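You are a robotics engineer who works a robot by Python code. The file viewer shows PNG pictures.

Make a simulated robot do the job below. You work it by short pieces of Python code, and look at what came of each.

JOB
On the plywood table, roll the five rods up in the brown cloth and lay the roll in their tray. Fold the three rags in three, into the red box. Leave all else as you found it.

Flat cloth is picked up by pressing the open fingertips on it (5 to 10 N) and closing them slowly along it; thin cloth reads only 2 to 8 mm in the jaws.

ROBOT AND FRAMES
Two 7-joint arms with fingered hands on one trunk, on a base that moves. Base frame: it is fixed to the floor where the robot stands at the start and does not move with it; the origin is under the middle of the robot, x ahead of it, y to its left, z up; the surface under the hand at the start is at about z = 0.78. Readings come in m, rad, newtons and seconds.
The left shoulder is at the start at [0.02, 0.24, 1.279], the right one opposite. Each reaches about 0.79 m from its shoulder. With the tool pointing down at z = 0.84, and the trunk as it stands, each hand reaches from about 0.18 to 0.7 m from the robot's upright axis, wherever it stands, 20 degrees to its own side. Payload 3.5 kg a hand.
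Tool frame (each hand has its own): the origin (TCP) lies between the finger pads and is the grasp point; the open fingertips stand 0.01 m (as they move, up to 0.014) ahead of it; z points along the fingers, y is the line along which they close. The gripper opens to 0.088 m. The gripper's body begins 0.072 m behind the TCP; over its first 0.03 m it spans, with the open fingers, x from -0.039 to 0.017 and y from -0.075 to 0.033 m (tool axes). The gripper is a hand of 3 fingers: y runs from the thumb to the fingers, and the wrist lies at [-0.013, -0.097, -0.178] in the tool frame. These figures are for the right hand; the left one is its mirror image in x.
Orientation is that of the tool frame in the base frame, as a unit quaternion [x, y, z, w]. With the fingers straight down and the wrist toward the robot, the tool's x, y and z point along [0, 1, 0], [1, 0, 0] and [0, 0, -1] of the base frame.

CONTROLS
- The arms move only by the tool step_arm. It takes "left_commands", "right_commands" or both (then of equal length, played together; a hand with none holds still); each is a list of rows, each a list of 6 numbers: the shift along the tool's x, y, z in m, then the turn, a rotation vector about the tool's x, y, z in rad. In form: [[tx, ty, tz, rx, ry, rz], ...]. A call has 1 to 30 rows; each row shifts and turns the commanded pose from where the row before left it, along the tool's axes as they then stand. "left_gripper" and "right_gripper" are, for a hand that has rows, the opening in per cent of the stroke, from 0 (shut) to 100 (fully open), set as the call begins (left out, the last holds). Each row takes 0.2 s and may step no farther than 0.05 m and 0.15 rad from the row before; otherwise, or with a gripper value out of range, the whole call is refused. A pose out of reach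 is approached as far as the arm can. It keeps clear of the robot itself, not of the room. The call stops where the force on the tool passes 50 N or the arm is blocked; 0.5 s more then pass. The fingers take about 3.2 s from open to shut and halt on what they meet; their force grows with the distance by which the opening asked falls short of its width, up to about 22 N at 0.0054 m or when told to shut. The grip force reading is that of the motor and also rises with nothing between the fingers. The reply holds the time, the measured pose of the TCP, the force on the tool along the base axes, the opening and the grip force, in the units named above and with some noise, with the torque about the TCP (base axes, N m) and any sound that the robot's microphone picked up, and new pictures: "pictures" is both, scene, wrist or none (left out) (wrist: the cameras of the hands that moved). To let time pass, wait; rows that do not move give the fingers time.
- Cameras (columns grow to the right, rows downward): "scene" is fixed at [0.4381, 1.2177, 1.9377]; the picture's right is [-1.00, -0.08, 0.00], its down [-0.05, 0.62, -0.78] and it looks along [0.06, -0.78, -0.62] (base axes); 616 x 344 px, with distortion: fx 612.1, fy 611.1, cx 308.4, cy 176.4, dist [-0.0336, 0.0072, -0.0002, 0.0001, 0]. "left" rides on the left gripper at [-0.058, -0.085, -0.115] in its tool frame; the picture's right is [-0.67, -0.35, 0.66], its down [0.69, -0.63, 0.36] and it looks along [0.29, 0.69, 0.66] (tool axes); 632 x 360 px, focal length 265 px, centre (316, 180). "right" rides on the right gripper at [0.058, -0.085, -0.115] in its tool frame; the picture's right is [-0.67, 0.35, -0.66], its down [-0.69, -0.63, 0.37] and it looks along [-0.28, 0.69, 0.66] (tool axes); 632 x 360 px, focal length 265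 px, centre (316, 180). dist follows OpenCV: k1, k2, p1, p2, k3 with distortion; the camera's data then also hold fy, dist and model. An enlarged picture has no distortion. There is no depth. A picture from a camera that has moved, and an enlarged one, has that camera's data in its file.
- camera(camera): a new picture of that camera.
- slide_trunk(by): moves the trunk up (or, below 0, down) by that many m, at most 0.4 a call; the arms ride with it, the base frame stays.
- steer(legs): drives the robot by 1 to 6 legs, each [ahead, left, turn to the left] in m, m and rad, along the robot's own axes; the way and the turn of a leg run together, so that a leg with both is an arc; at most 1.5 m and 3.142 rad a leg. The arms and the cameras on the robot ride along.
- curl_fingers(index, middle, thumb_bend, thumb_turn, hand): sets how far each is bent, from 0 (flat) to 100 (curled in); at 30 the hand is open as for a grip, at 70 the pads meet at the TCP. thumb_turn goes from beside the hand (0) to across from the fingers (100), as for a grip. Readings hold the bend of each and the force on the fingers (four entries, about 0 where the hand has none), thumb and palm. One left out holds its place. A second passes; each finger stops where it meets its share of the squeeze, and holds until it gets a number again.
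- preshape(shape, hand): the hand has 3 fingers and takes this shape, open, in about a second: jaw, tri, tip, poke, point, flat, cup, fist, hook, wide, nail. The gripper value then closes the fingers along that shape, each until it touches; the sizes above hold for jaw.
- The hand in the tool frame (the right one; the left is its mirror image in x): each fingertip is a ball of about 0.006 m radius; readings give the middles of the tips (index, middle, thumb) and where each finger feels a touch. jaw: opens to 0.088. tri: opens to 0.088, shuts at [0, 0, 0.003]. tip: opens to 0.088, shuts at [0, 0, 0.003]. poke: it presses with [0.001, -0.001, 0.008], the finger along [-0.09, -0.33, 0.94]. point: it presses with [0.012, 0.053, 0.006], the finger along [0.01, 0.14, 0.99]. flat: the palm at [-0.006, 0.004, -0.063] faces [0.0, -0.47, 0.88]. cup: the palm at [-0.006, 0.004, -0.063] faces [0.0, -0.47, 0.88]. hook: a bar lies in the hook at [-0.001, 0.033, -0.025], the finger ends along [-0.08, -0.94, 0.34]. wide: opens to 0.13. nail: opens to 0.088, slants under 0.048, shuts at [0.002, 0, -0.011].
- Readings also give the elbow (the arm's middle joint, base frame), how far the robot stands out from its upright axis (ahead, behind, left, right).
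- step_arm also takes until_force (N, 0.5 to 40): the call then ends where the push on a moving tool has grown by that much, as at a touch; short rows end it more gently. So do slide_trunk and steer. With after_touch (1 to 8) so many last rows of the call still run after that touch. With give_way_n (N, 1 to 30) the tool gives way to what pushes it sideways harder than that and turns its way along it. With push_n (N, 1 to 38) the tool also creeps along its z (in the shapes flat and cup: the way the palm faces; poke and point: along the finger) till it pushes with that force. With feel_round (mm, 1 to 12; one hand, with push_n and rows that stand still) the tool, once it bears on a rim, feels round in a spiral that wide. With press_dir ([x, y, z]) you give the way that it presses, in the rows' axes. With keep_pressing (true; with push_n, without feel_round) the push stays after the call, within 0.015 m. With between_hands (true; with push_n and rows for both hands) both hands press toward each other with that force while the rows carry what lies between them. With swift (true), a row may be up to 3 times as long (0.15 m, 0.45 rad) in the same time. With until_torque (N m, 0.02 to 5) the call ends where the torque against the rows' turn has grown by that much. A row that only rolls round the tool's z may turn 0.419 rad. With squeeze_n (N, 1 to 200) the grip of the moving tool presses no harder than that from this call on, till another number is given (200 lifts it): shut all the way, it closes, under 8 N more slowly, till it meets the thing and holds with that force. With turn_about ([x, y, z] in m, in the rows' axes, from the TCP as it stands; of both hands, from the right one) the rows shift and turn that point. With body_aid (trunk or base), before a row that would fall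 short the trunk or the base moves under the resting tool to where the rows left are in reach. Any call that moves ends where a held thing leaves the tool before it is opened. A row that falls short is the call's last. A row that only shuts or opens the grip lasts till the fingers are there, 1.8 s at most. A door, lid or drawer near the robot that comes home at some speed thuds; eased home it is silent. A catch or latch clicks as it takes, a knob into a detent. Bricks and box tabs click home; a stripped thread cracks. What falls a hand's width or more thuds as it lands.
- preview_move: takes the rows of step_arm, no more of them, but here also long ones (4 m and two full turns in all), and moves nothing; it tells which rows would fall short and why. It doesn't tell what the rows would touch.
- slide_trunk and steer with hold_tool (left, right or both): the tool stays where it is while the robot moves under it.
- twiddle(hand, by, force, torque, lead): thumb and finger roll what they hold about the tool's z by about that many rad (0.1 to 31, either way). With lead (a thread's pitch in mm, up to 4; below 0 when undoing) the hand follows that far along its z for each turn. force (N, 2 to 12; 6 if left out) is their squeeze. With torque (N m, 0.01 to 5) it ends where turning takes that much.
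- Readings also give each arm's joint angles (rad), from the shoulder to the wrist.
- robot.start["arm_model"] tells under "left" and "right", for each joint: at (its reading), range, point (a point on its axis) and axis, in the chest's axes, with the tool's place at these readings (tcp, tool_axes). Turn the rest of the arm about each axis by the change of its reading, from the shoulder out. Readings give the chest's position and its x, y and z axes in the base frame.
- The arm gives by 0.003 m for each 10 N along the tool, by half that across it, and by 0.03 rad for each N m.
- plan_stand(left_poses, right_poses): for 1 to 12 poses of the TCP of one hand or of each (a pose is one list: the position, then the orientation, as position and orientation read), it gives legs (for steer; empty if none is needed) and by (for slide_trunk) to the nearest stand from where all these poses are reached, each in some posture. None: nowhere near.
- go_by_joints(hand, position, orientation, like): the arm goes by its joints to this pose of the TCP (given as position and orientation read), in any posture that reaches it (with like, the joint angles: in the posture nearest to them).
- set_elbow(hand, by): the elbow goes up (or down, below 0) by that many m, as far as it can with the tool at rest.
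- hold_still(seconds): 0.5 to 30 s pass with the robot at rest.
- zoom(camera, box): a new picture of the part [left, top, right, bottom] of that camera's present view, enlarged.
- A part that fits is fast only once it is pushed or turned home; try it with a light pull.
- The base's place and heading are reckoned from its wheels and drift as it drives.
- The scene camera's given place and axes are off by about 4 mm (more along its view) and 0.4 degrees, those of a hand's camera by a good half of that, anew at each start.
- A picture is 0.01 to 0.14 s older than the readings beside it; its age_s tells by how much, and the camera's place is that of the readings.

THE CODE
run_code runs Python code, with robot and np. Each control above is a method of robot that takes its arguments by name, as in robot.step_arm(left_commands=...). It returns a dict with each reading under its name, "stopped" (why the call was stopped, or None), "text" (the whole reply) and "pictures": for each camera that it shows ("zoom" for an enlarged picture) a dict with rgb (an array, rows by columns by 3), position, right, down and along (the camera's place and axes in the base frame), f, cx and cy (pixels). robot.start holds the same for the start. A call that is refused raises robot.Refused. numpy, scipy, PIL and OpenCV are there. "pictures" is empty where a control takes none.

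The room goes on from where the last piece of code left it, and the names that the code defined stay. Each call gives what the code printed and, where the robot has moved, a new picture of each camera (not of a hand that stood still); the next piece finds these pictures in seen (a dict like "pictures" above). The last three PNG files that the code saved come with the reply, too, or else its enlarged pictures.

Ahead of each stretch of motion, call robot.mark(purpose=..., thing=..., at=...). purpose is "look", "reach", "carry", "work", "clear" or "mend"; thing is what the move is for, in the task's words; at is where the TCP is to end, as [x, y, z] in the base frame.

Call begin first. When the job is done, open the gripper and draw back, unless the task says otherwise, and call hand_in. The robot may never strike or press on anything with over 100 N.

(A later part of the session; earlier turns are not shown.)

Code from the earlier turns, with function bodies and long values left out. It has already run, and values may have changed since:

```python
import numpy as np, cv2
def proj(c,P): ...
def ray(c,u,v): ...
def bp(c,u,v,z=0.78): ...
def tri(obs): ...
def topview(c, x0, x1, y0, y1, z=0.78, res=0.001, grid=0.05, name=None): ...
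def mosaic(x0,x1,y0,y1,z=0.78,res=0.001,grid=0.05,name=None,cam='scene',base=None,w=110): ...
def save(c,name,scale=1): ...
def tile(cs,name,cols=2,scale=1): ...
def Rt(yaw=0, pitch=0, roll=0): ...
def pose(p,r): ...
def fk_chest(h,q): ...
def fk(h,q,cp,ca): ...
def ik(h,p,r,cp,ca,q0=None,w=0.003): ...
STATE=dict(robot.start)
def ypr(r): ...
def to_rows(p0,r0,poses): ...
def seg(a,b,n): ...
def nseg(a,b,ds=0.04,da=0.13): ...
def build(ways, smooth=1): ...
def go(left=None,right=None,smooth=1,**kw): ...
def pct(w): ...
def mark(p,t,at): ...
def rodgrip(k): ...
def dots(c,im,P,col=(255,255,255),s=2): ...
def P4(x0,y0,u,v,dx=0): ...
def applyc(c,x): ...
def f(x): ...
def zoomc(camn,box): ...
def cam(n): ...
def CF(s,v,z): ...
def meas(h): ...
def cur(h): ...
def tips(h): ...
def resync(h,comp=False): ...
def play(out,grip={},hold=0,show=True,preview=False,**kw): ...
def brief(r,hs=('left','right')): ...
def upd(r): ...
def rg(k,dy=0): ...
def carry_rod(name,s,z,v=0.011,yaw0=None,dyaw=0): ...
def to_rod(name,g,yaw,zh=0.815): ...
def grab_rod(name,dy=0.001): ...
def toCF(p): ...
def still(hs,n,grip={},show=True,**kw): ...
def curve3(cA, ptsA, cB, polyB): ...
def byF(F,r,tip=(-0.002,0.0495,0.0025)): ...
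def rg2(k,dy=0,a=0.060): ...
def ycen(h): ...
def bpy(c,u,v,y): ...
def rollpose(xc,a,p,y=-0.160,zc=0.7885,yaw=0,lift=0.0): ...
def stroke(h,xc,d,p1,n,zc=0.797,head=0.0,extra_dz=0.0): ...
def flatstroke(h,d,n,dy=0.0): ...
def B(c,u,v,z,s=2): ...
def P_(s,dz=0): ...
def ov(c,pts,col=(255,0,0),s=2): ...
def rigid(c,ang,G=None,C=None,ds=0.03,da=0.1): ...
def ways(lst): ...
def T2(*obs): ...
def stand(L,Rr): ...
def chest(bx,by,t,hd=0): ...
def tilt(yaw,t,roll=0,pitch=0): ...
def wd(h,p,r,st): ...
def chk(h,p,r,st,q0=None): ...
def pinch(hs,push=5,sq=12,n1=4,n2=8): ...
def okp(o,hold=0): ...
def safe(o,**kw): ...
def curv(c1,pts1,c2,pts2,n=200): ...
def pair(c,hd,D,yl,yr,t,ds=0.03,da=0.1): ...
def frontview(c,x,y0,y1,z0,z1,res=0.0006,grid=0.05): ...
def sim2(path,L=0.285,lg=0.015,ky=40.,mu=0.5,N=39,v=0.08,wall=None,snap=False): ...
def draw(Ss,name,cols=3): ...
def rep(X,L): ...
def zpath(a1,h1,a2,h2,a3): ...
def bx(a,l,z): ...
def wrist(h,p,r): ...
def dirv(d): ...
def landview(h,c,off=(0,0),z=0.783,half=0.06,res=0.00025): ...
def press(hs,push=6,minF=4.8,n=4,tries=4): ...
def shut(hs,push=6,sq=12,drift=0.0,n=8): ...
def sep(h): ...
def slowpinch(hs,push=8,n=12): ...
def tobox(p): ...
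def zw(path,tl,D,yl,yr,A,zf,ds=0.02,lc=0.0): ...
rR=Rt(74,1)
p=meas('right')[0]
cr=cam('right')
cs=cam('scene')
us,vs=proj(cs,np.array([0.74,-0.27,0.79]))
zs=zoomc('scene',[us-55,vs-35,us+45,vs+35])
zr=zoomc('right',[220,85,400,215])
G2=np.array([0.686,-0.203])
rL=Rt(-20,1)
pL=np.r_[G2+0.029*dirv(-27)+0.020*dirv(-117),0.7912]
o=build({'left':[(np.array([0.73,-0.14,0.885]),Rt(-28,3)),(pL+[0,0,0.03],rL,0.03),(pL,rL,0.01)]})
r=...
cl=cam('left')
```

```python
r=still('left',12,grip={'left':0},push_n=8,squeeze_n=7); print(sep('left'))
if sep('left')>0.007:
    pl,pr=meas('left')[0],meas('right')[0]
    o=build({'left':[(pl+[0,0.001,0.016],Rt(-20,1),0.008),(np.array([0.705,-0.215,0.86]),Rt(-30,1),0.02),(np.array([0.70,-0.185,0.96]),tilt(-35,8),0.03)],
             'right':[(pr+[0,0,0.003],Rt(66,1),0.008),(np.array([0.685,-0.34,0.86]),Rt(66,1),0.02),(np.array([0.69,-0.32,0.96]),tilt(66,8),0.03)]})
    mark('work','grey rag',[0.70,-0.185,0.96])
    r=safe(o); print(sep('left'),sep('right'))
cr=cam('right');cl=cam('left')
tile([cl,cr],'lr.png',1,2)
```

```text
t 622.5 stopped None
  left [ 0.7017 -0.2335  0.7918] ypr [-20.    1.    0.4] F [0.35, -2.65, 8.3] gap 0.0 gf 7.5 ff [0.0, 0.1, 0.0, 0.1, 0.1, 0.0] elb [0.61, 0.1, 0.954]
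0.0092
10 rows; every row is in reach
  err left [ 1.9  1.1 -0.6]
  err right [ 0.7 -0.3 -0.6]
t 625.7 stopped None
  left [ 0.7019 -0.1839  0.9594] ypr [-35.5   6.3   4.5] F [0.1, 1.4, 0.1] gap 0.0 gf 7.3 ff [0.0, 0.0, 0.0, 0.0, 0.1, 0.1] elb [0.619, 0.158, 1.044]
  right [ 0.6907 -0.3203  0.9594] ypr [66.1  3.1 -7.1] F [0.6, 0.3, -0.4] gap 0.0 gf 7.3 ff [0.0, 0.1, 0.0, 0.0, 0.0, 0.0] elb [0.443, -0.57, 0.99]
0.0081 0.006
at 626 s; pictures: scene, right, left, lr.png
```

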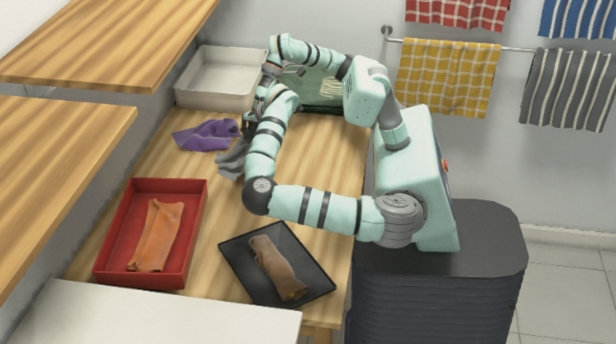

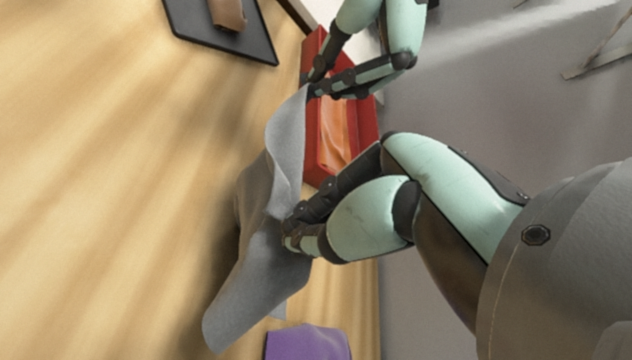

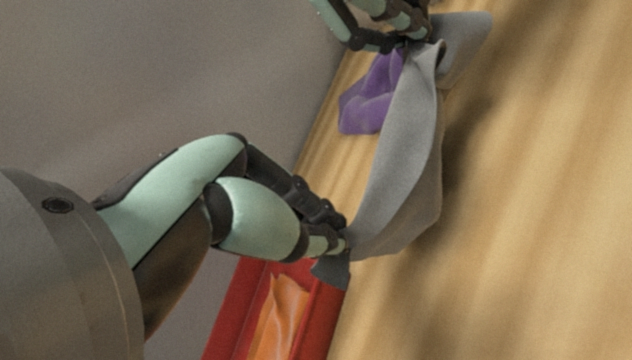

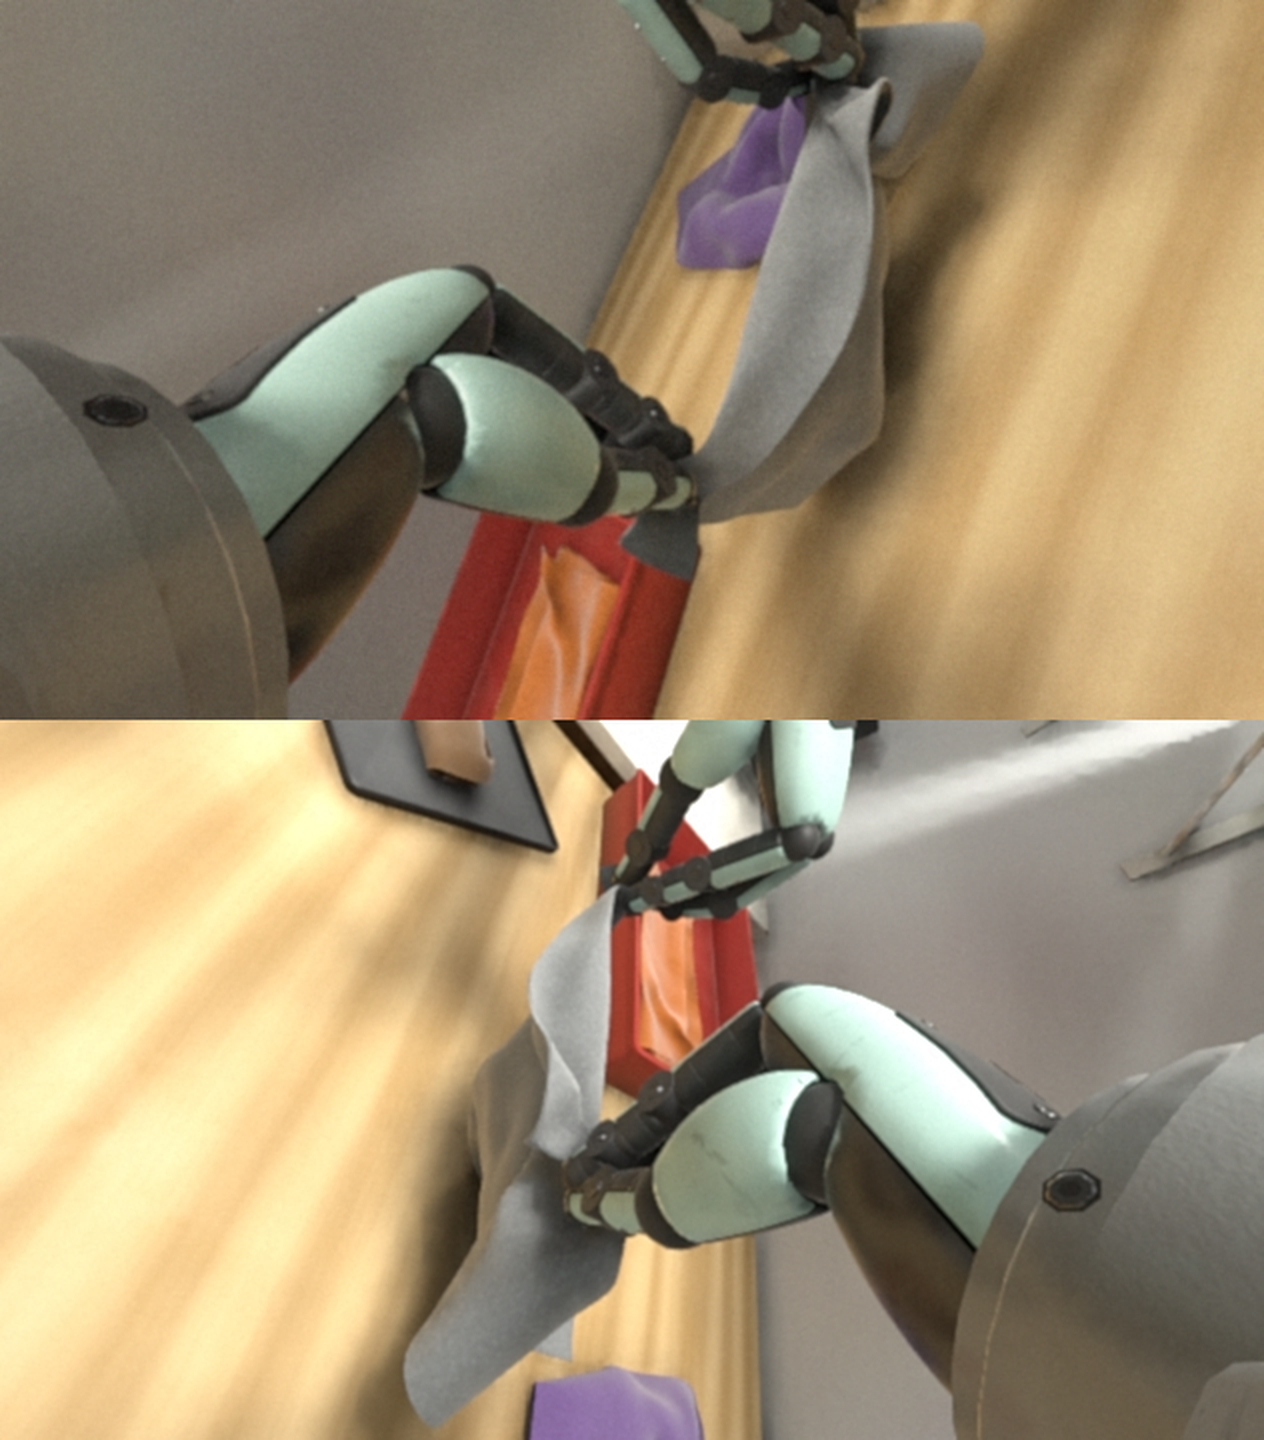

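```python
mark('work','grey rag',[0.70,-0.185,1.048])
r=upd(robot.slide_trunk(by=0.088)); brief(r); resync('left'); resync('right')
o=build({'left':[(np.array([0.72,-0.165,1.125]),tilt(-40,22),0.025)],'right':[(np.array([0.715,-0.302,1.125]),tilt(55,22),0.025)]})
for h in o: print(wrist(h,*o[h][-1]))
mark('work','grey rag',[0.72,-0.165,1.125])
r=safe(o); print(sep('left'),sep('right'))
cr=cam('right');cl=cam('left');cs=cam('scene')
tile([cl,cr],'lr.png',1,2)
u,v=proj(cs,np.array([0.72,-0.25,0.97]))
save(zoomc('scene',[u-110,v-75,u+110,v+75]),'z.png',1.5)
```

```text
t 627.8 stopped None
  left [ 0.7029 -0.1839  1.0453] ypr [-35.4   6.3   4.6] F [-0.9, -1.6, 0.8] gap 0.0 gf 7.1 ff [0.0, 0.0, 0.0, 0.0, 0.0, 0.0] elb [0.573, 0.166, 1.169]
  right [ 0.6921 -0.3206  1.0451] ypr [66.2  3.2 -6.9] F [0.4, -0.2, -0.4] gap 0.0 gf 7.1 ff [0.0, 0.0, 0.0, 0.0, 0.1, 0.0] elb [0.418, -0.562, 1.108]
[ 0.5922 -0.0927  1.2653]
[ 0.6066 -0.3889  1.2732]
4 rows; every row is in reach
  err left [-1.9  1.1  2.2]
  err right [-1.3  0.8  2.5]
t 629.3 stopped None
  left [ 0.7181 -0.1639  1.1272] ypr [-41.9  17.   14.4] F [-1.9, 0.1, -0.4] gap 0.0 gf 7.3 ff [0.0, 0.0, 0.0, 0.1, 0.1, 0.1] elb [0.565, 0.188, 1.2]
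  right [ 0.7137 -0.3012  1.1275] ypr [ 56.9  12.4 -18.5] F [0.5, -0.7, -1.3] gap 0.0 gf 6.9 ff [0.1, 0.1, 0.0, 0.0, 0.1, 0.0] elb [0.422, -0.558, 1.132]
0.0081 0.006
at 631 s; pictures: scene, right, left, lr.png, z.png
```

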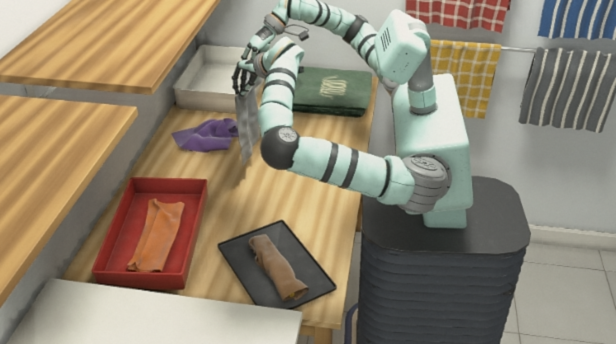

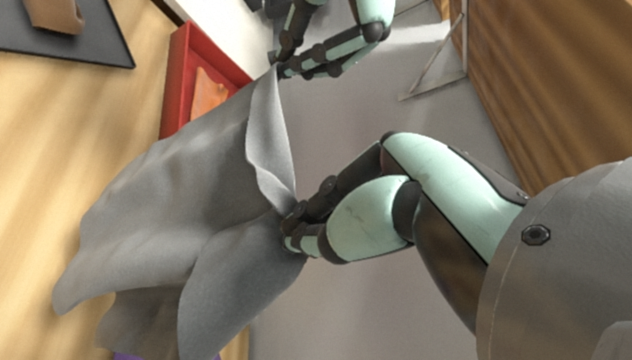

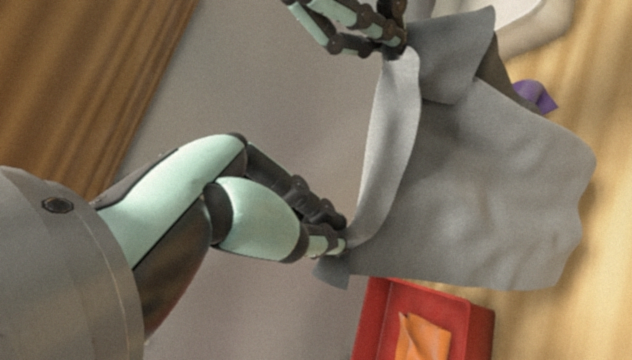

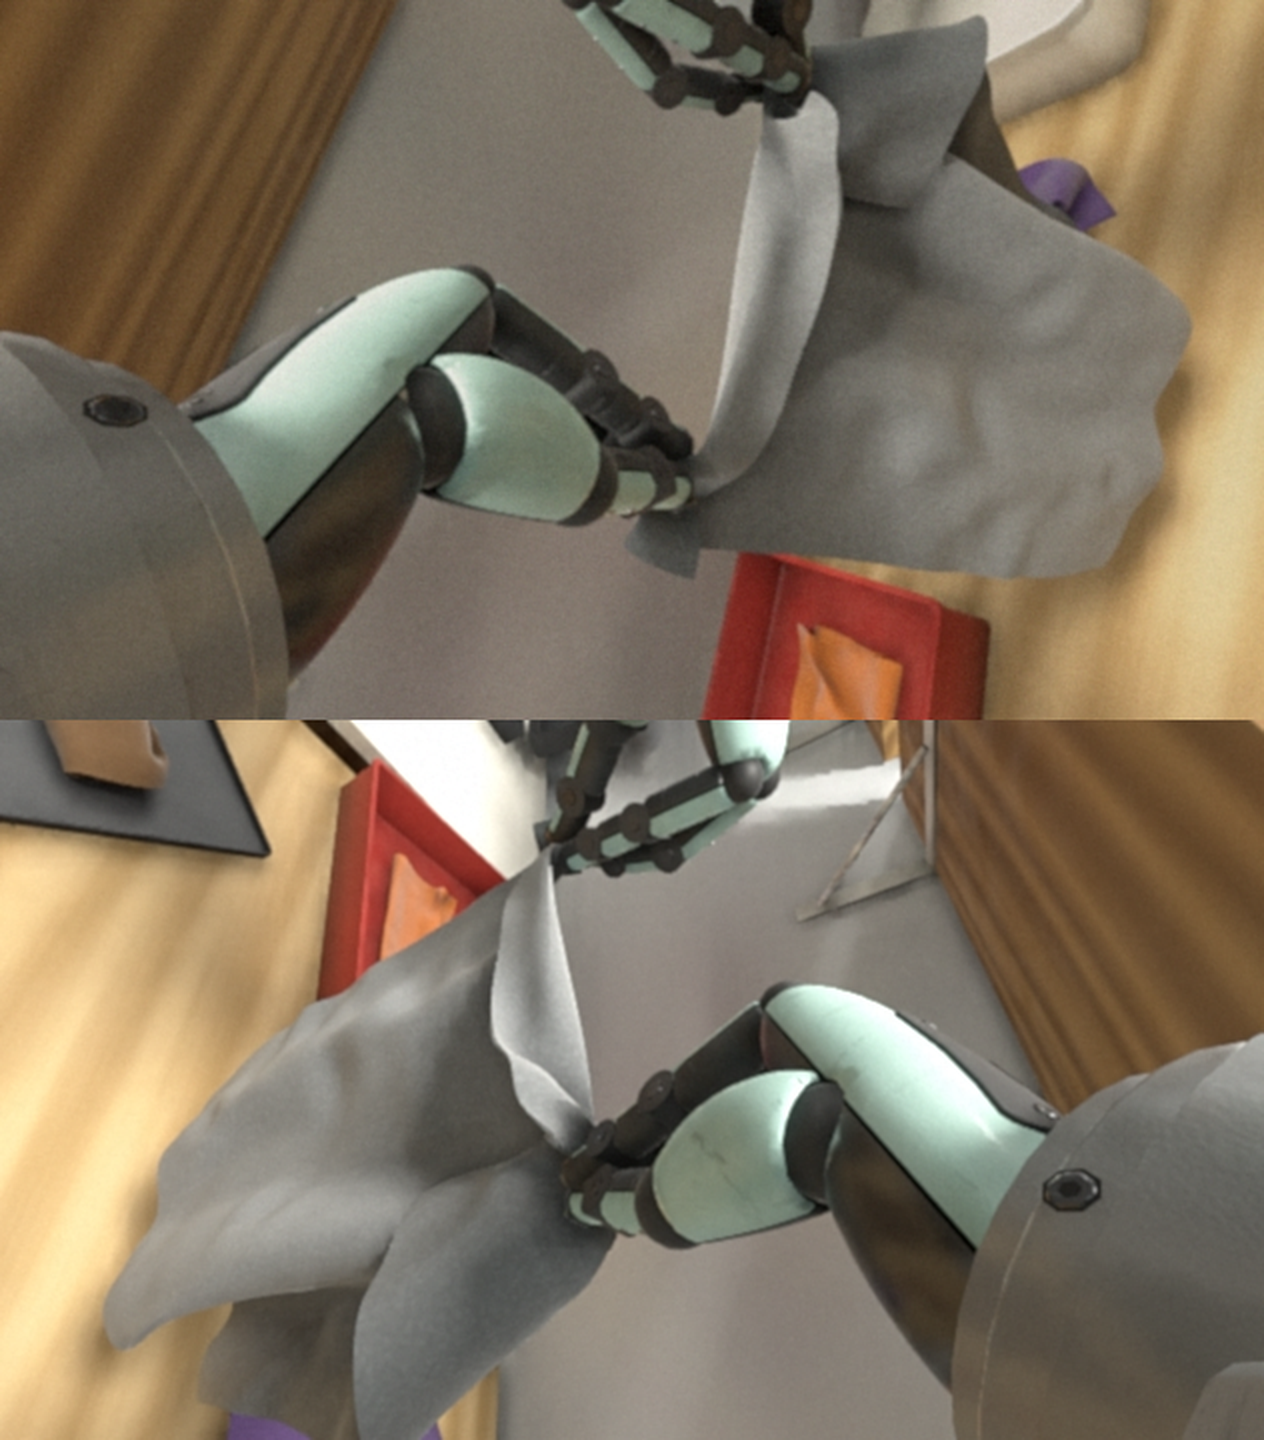

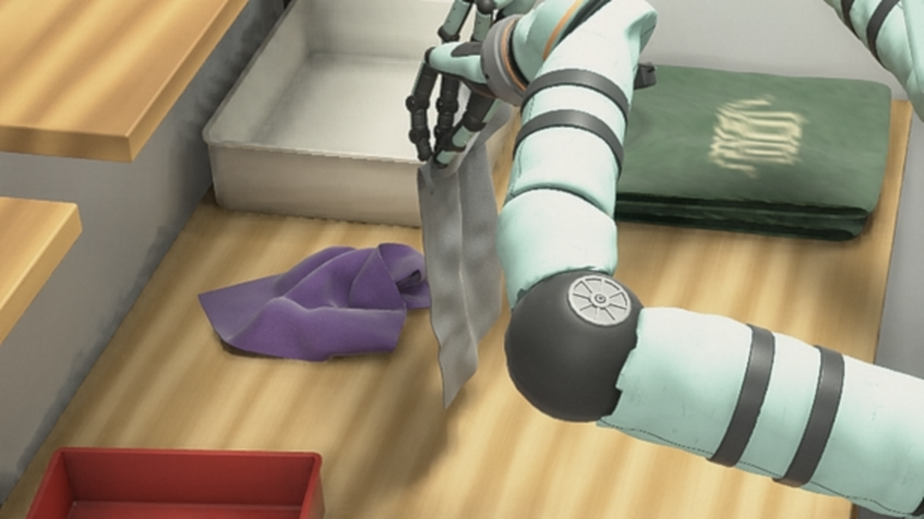

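```python
a=frontview(cr,0.72,-0.47,-0.08,0.78,1.16); b=frontview(cl,0.72,-0.47,-0.08,0.78,1.16)
tile([a,b],'t.png',2,1)
za=zoomc('right',[20,230,250,360]); zb=zoomc('left',[400,0,632,170]); zc_=zoomc('left',[480,170,632,310])
tile([za,zb,zc_],'z.png',2)
```

```text
at 631 s; pictures: t.png, z.png
```

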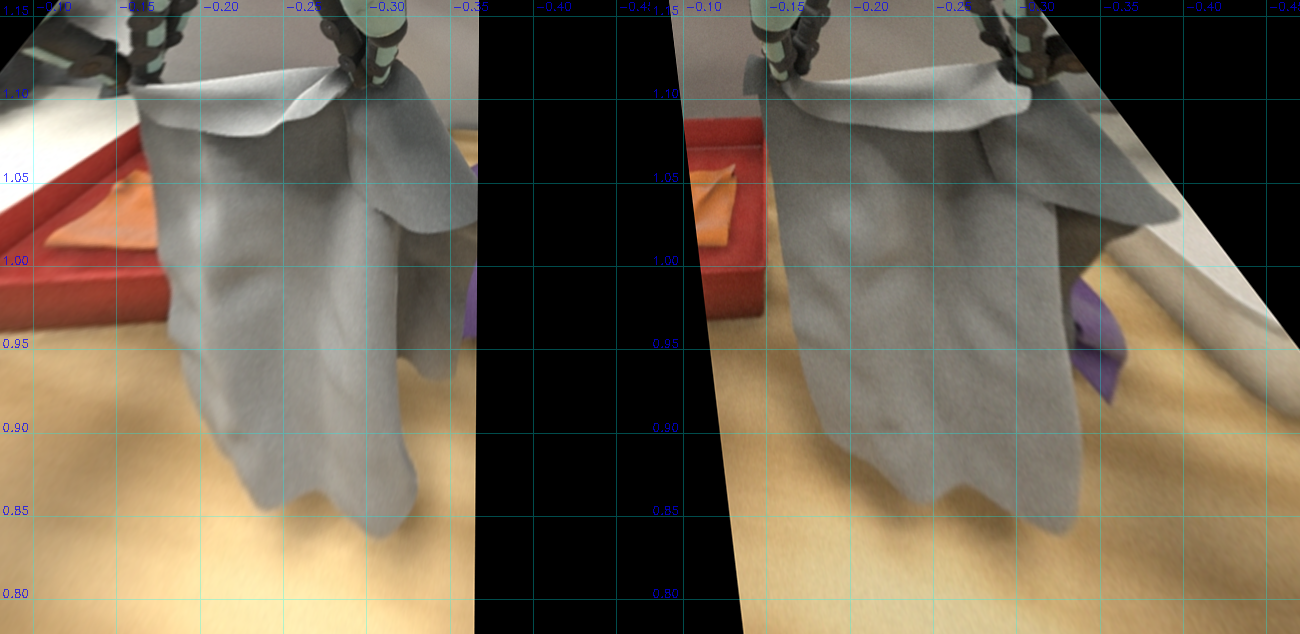

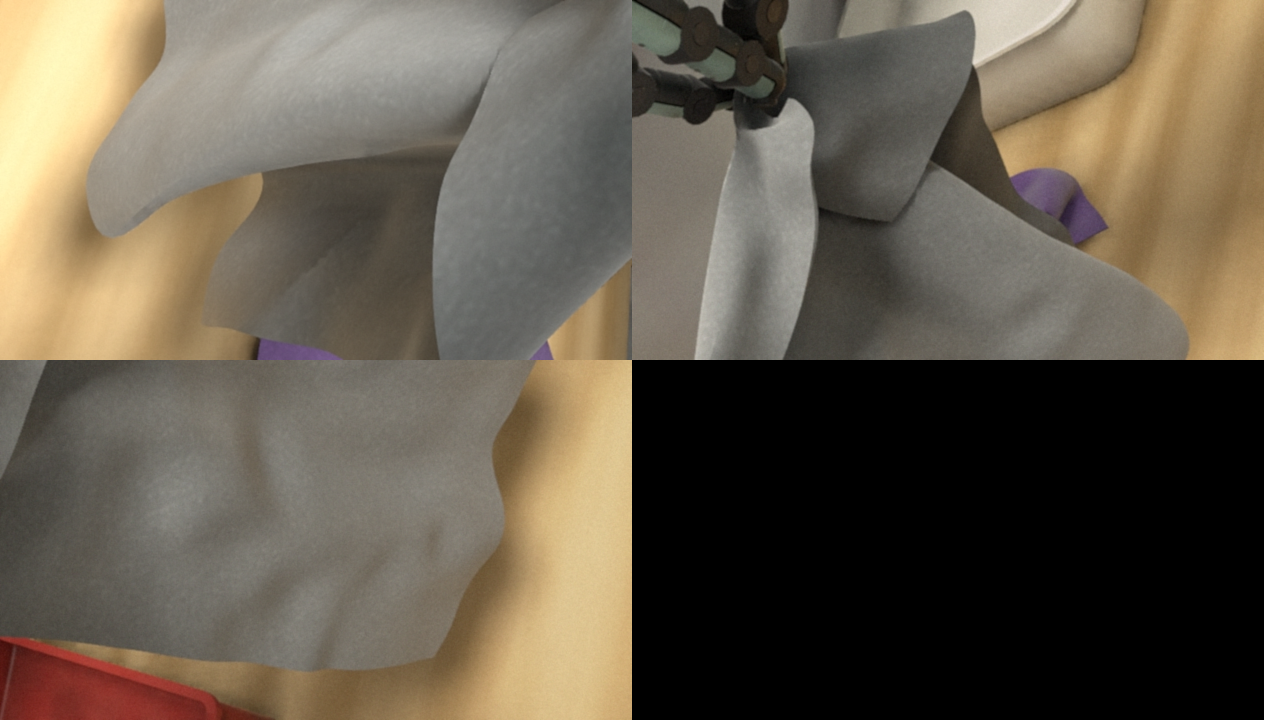

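```python
DG=0.137
W=[pair([0.725,-0.25,1.05],-2,DG,-40,57,15,0.03),pair([0.68,-0.245,0.975],-2,DG,-40,60,8,0.025),pair([0.59,-0.225,0.87],-4,DG,-40,64,-8,0.025),pair([0.495,-0.20,0.815],-6,DG,-40,68,-23,0.025)]
for w in W: print([wrist(h,*w[h][:2]).round(3) for h in w])
mark('work','grey rag',W[-1]['left'][0])
r=safe(build(ways(W))); print(sep('left'),sep('right'))
cr=cam('right');cl=cam('left');cs=cam('scene')
tile([cl,cr],'lr.png',1,2)
mosaic(0.40,0.85,-0.50,-0.02,0.783,0.0006,0.05,'m.png')
```

```text
[array([ 0.62 , -0.105,  1.205]), array([ 0.633, -0.404,  1.211])]
[array([ 0.595, -0.101,  1.142]), array([ 0.613, -0.402,  1.146])]
[array([ 0.559, -0.082,  1.055]), array([ 0.573, -0.386,  1.051])]
[array([ 0.519, -0.061,  1.005]), array([ 0.525, -0.367,  0.988])]
18 rows; every row is in reach
  err left [-0.6 -0.2 -0.1]
  err right [-0.4 -1.1 -0.9]
t 635.6 stopped None
  left [ 0.5016 -0.1321  0.8149] ypr [-48.4 -17.7 -15.3] F [1.4, -1.7, 0.1] gap 0.0 gf 6.8 ff [0.0, 0.0, 0.0, 0.1, 0.1, 0.0] elb [0.5649, 0.222, 1.022]
  right [ 0.4874 -0.2692  0.8141] ypr [63.6 -8.4 21.3] F [2.0, 1.2, 1.9] gap 0.0 gf 7.4 ff [0.0, 0.0, 0.1, 0.0, 0.1, 0.0] elb [0.345, -0.587, 1.046]
0.0081 0.006
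at 636 s; pictures: scene, right, left, lr.png, m.png
```

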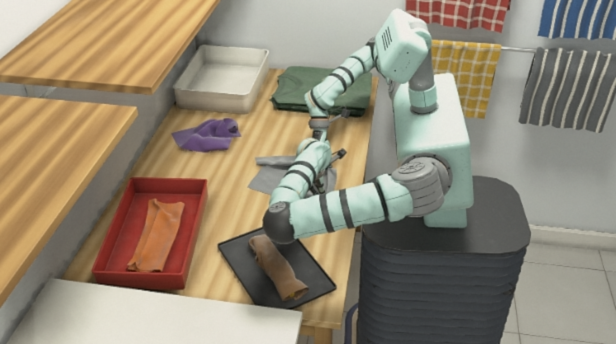

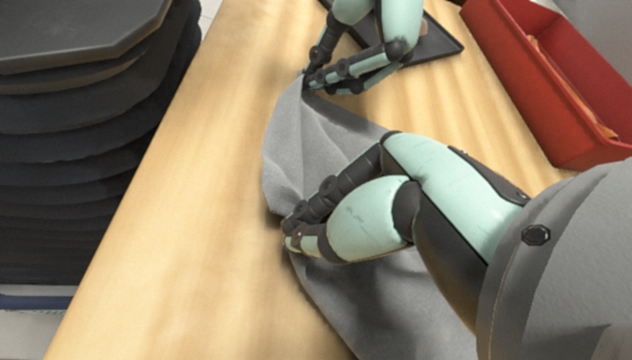

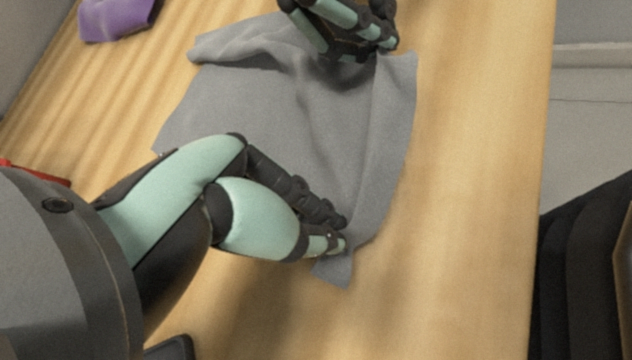

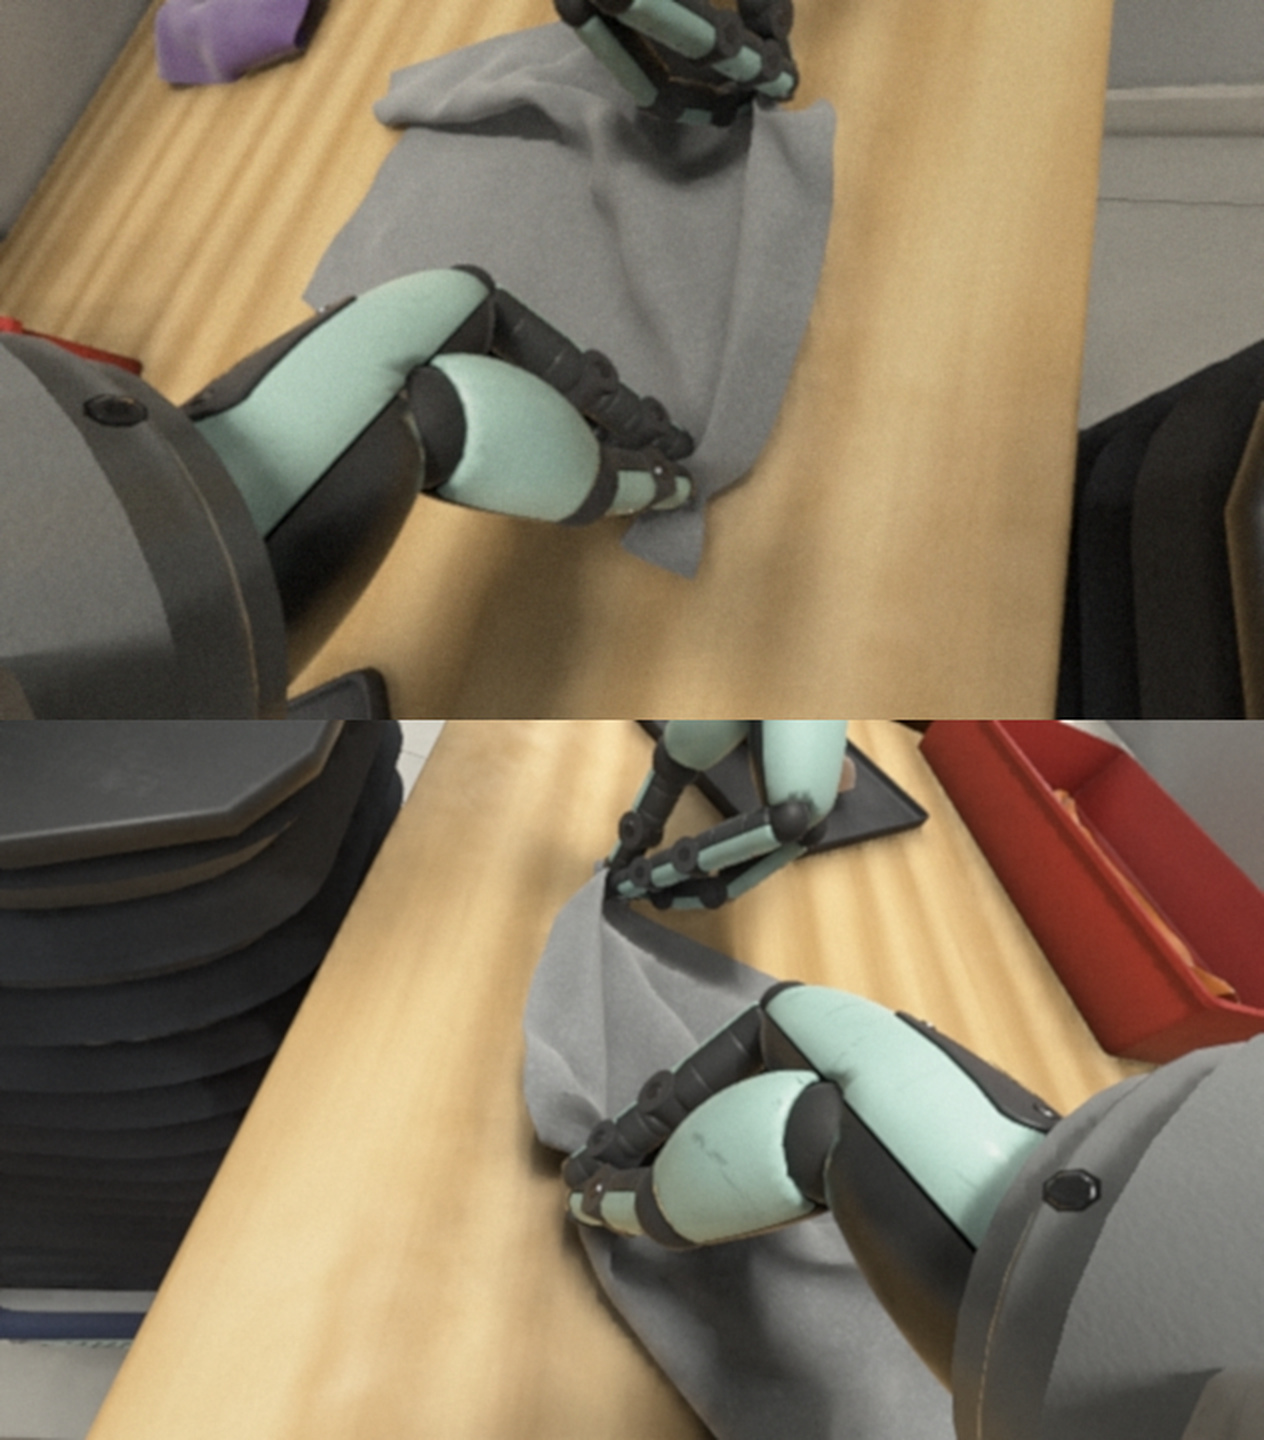

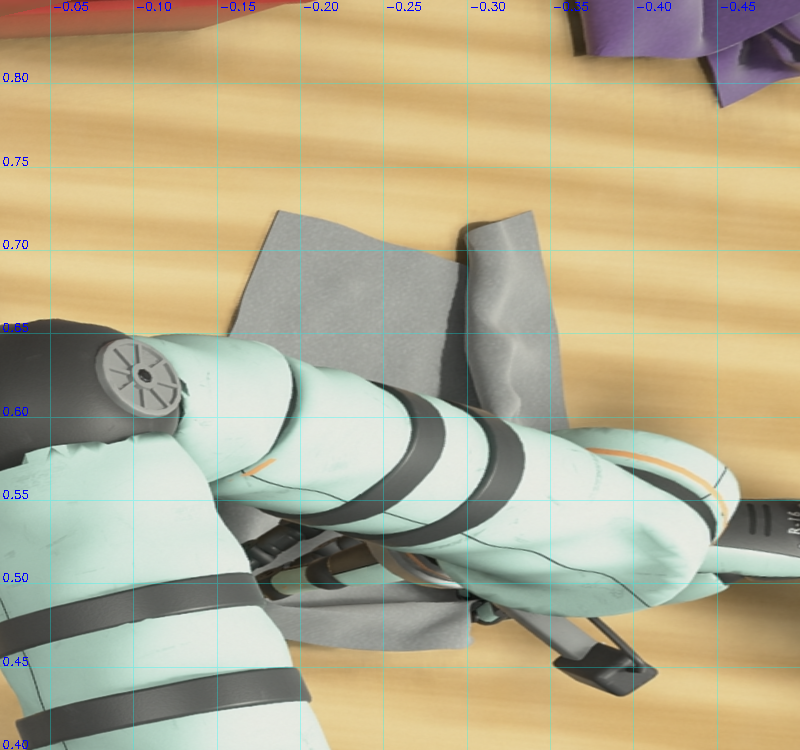

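```python
us,vs=proj(cs,np.array([0.69,-0.27,0.79]))
zs=zoomc('scene',[us-35,vs-25,us+35,vs+25]); zl=zoomc('left',[170,5,300,80]); zl2=zoomc('left',[130,90,230,170])
tile([zs,zl,zl2],'z.png',2)
```

```text
at 636 s; pictures: z.png
```

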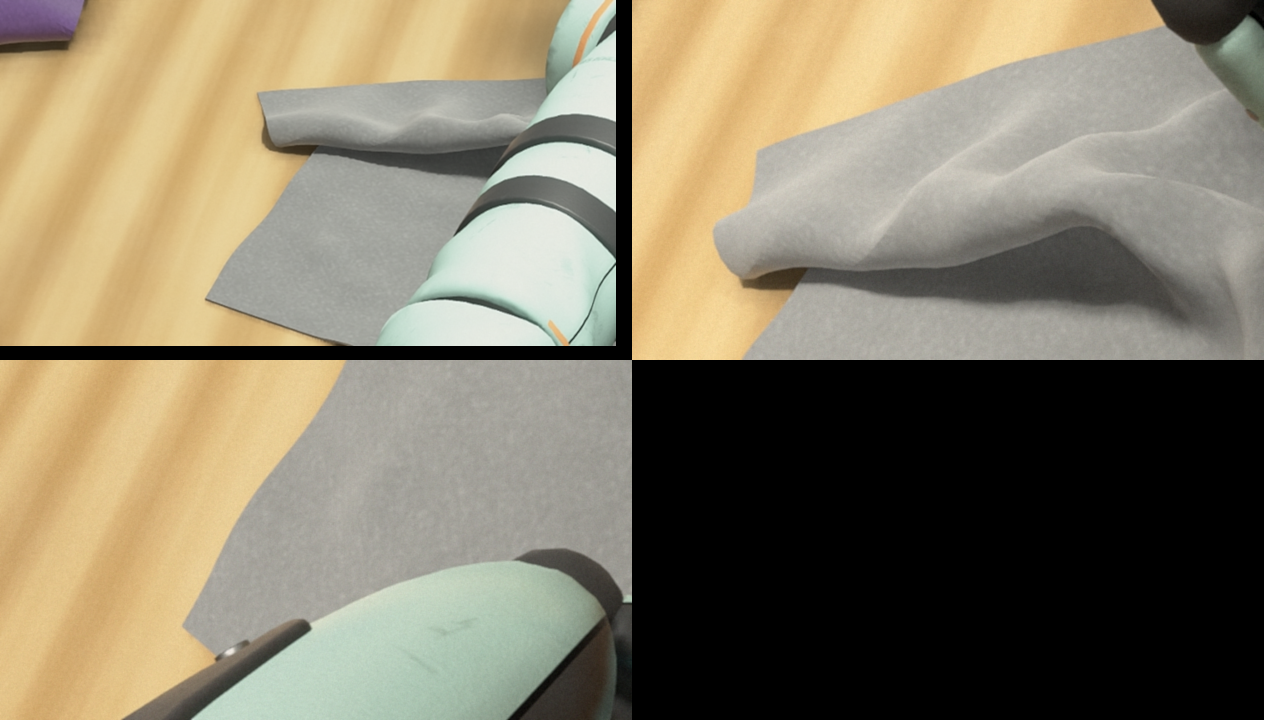

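```python
GR=tri([(zs,257,93),(zl,125,151)]); GL=tri([(zs,205,299),(zl2,183,266)]); print(GR,GL)
print(bp(zs,420,80,0.784),bp(zs,340,343,0.783),bp(zs,262,220,0.783))
GRc=GR[0][:2]; GLc=GL[0][:2]
rL=Rt(-46,1); pL=np.r_[GLc-0.0275*dirv(-20)-0.0245*dirv(70),0.82]
rR=Rt(22,1); pR=np.r_[GRc-0.029*dirv(9)+0.018*dirv(99),0.825]
print(pL,pR)
mark('clear','grey rag',cur('left')[0])
still(['left','right'],1,grip={'left':pct(0.03),'right':pct(0.03)})
(p0,r0),(p1,r1)=cur('left'),cur('right')
o=build({'left':[(p0+[0.01,0,0.032],r0,0.018),(np.r_[(p0[:2]+pL[:2])/2,0.87],Rt(-46,-7,-6)),(pL+[0,0,0.015],rL,0.03),(pL,rL)],'right':[(p1+[0.01,0,0.032],r1,0.018),(np.r_[(p1[:2]+pR[:2])/2+[0,-0.02],0.87],Rt(45,-4,9)),(pR+[0,0,0.015],rR,0.03),(pR,rR)]})
def camp(h,p,r): return p+r.apply([-0.058 if h=='left' else 0.058,-0.085,-0.115])
print('cam dist',min(np.linalg.norm(camp('left',*a)-camp('right',*b)) for a,b in zip(o['left'],o['right'])))
```

```text
(array([ 0.7243, -0.3398,  0.7795]), [np.float64(0.0015), np.float64(0.0015)]) (array([ 0.7242, -0.1892,  0.7799]), [np.float64(0.0009), np.float64(0.0009)])
[ 0.6502 -0.3529  0.784 ] [ 0.6619 -0.1622  0.783 ] [ 0.7076 -0.2438  0.783 ]
[ 0.69   -0.2028  0.82  ] [ 0.6928 -0.3266  0.825 ]
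t 637.2 stopped None
  left [ 0.5016 -0.1321  0.815 ] ypr [-48.4 -17.7 -15.2] F [1.36, -1.37, 0.16] gap 0.0288 gf 0.0 ff [0.0, 0.0, 0.0, 0.0, 0.0, 0.0] elb [0.5649, 0.222, 1.022]
  right [ 0.4874 -0.2693  0.8141] ypr [63.6 -8.4 21.3] F [2.03, 0.87, 1.91] gap 0.0283 gf 0.0 ff [0.0, 0.0, 0.0, 0.0, 0.0, 0.0] elb [0.345, -0.587, 1.047]
cam dist 0.1249702942756936
at 637 s; pictures: scene, right, left
```

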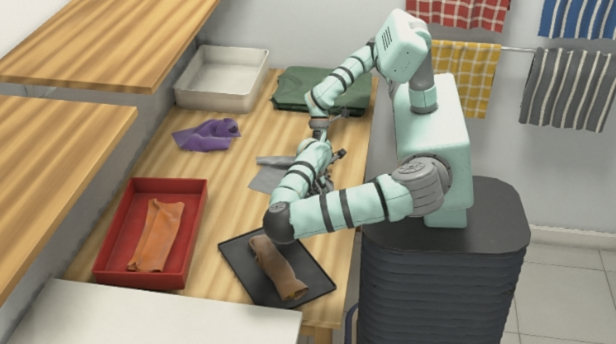

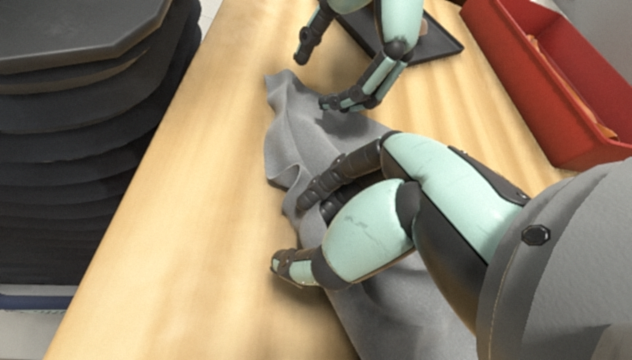

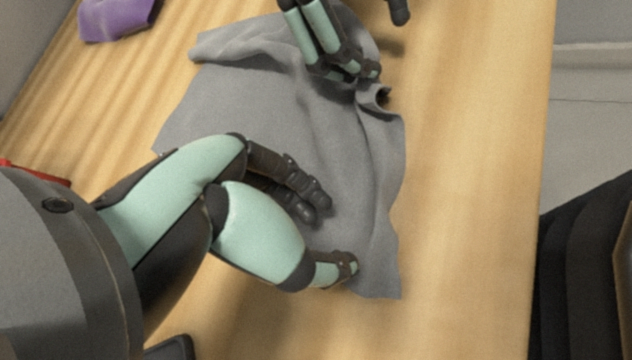

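```python
mark('reach','grey rag',pL)
r=safe(o)
cl=cam('left');cr=cam('right');cs=cam('scene')
tile([cl,cr],'lr.png',1,2)
tile([landview('left',cl),landview('right',cr)],'t.png',2)
```

```text
10 rows; every row is in reach
  err left [-0.1 -1.4 -0.1]
  err right [ 0.1 -0.4 -0.7]
t 639.6 stopped None
  left [ 0.6899 -0.2042  0.8199] ypr [-45.9   0.7  -0.2] F [0.8, 0.5, 1.6] gap 0.0288 gf 0.0 ff [0.0, 0.0, 0.1, 0.1, 0.1, 0.1] elb [0.568, 0.158, 1.023]
  right [ 0.6929 -0.327   0.8243] ypr [22.2  1.  -0.1] F [0.4, -1.0, -0.8] gap 0.0286 gf 0.0 ff [0.1, 0.0, 0.0, 0.0, 0.1, 0.0] elb [0.388, -0.567, 1.022]
at 640 s; pictures: scene, right, left, lr.png, t.png
```

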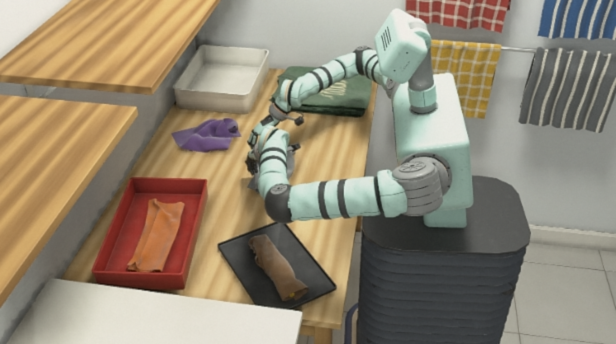

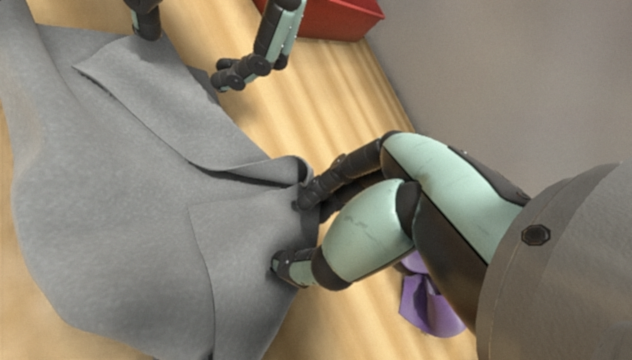

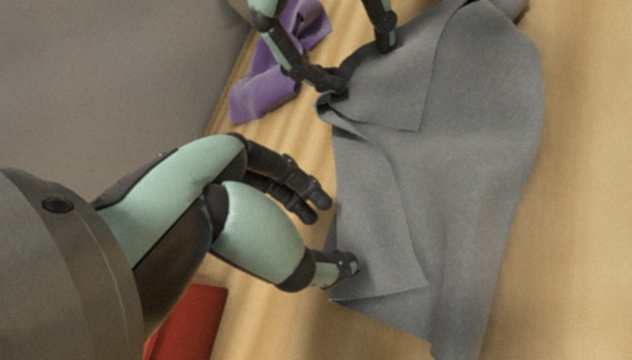

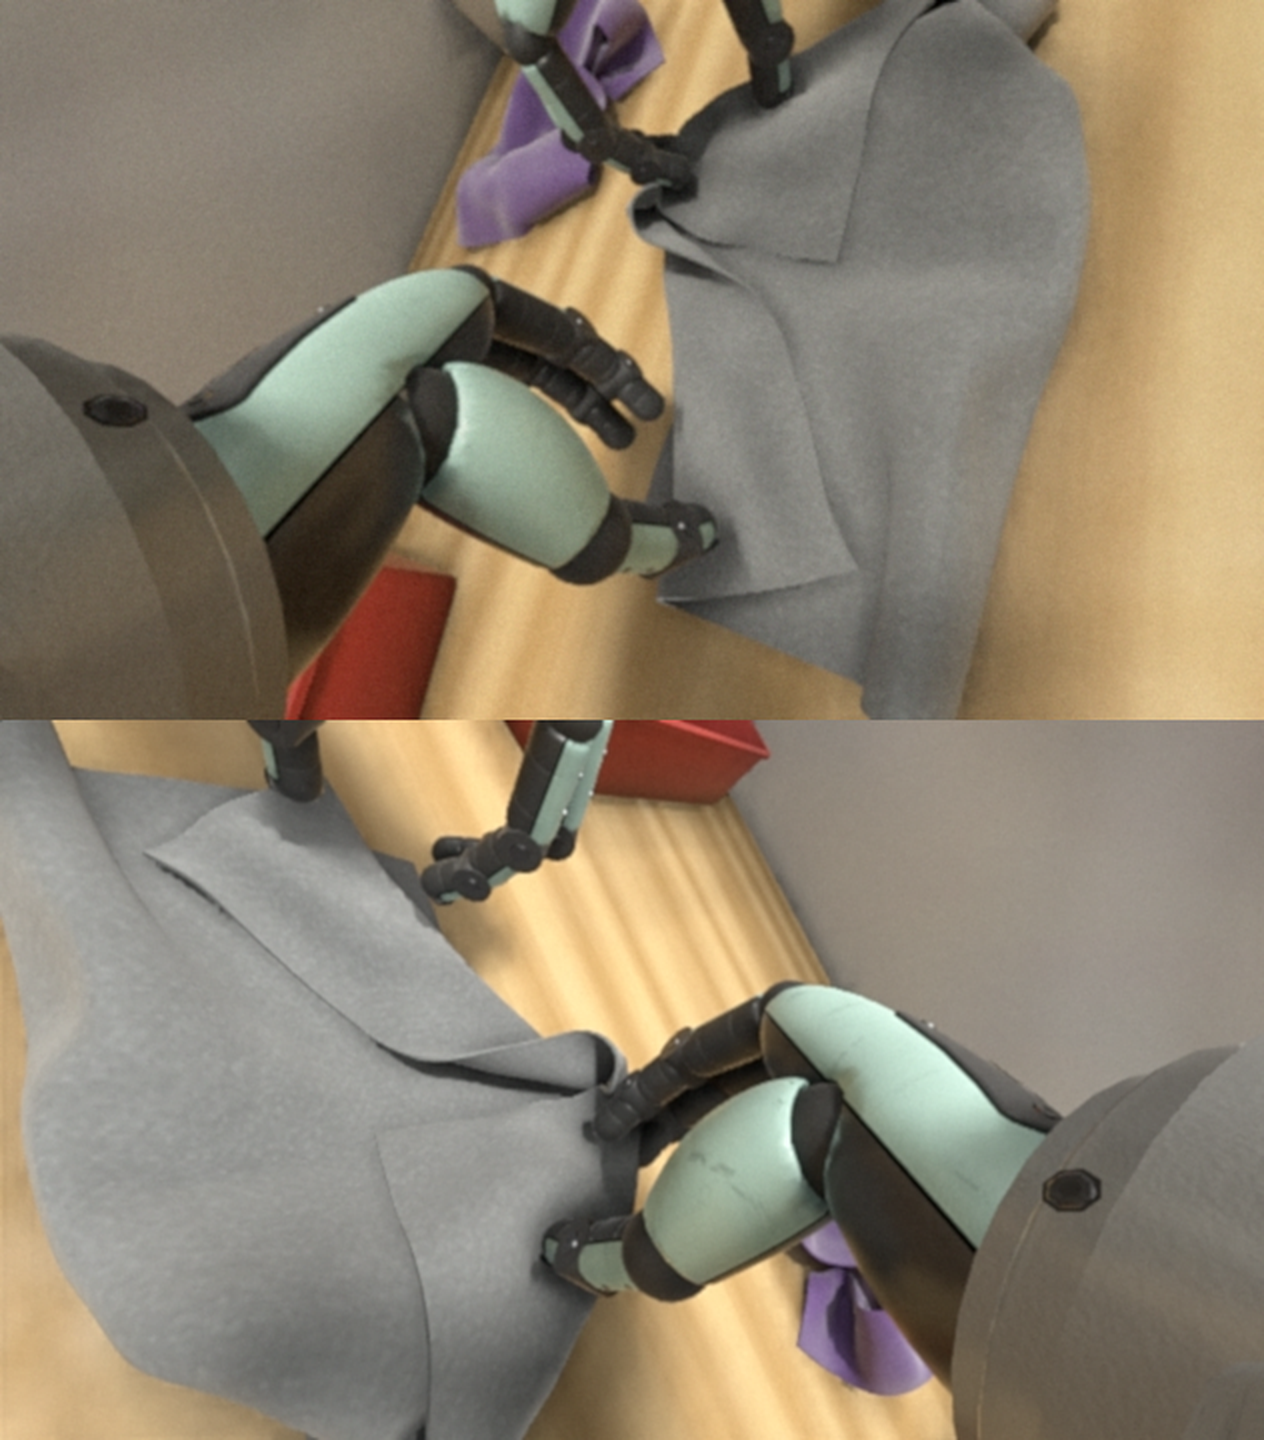

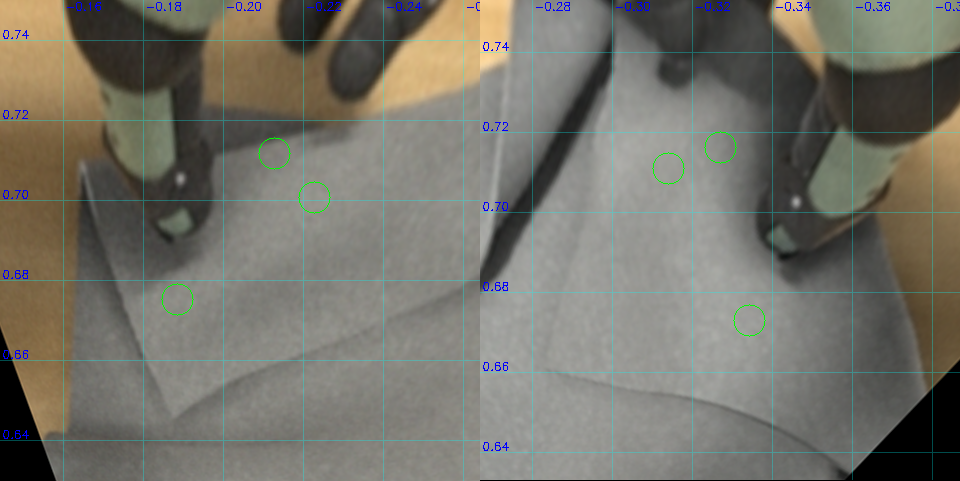

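```python
z1=zoomc('right',[260,140,370,225]); z2=zoomc('left',[295,45,385,135]); 
us,vs=proj(cs,np.array([0.69,-0.30,0.80]))
z3=zoomc('scene',[us-35,vs-25,us+35,vs+25]); z4=zoomc('left',[380,0,560,160])
tile([z1,z2,z3,z4],'z.png',2)
a=topview(cl,0.52,0.78,-0.44,-0.10,0.788,0.0005,0.02); b=topview(cr,0.52,0.78,-0.44,-0.10,0.788,0.0005,0.02)
tile([a,b],'t.png',2)
print(STATE['right_fingertips'])
```

```text
[[0.0053, 0.0213, 0.0041], [-0.0087, 0.0213, 0.0028], [0.0007, -0.0216, 0.0029]]
at 640 s; pictures: z.png, t.png
```

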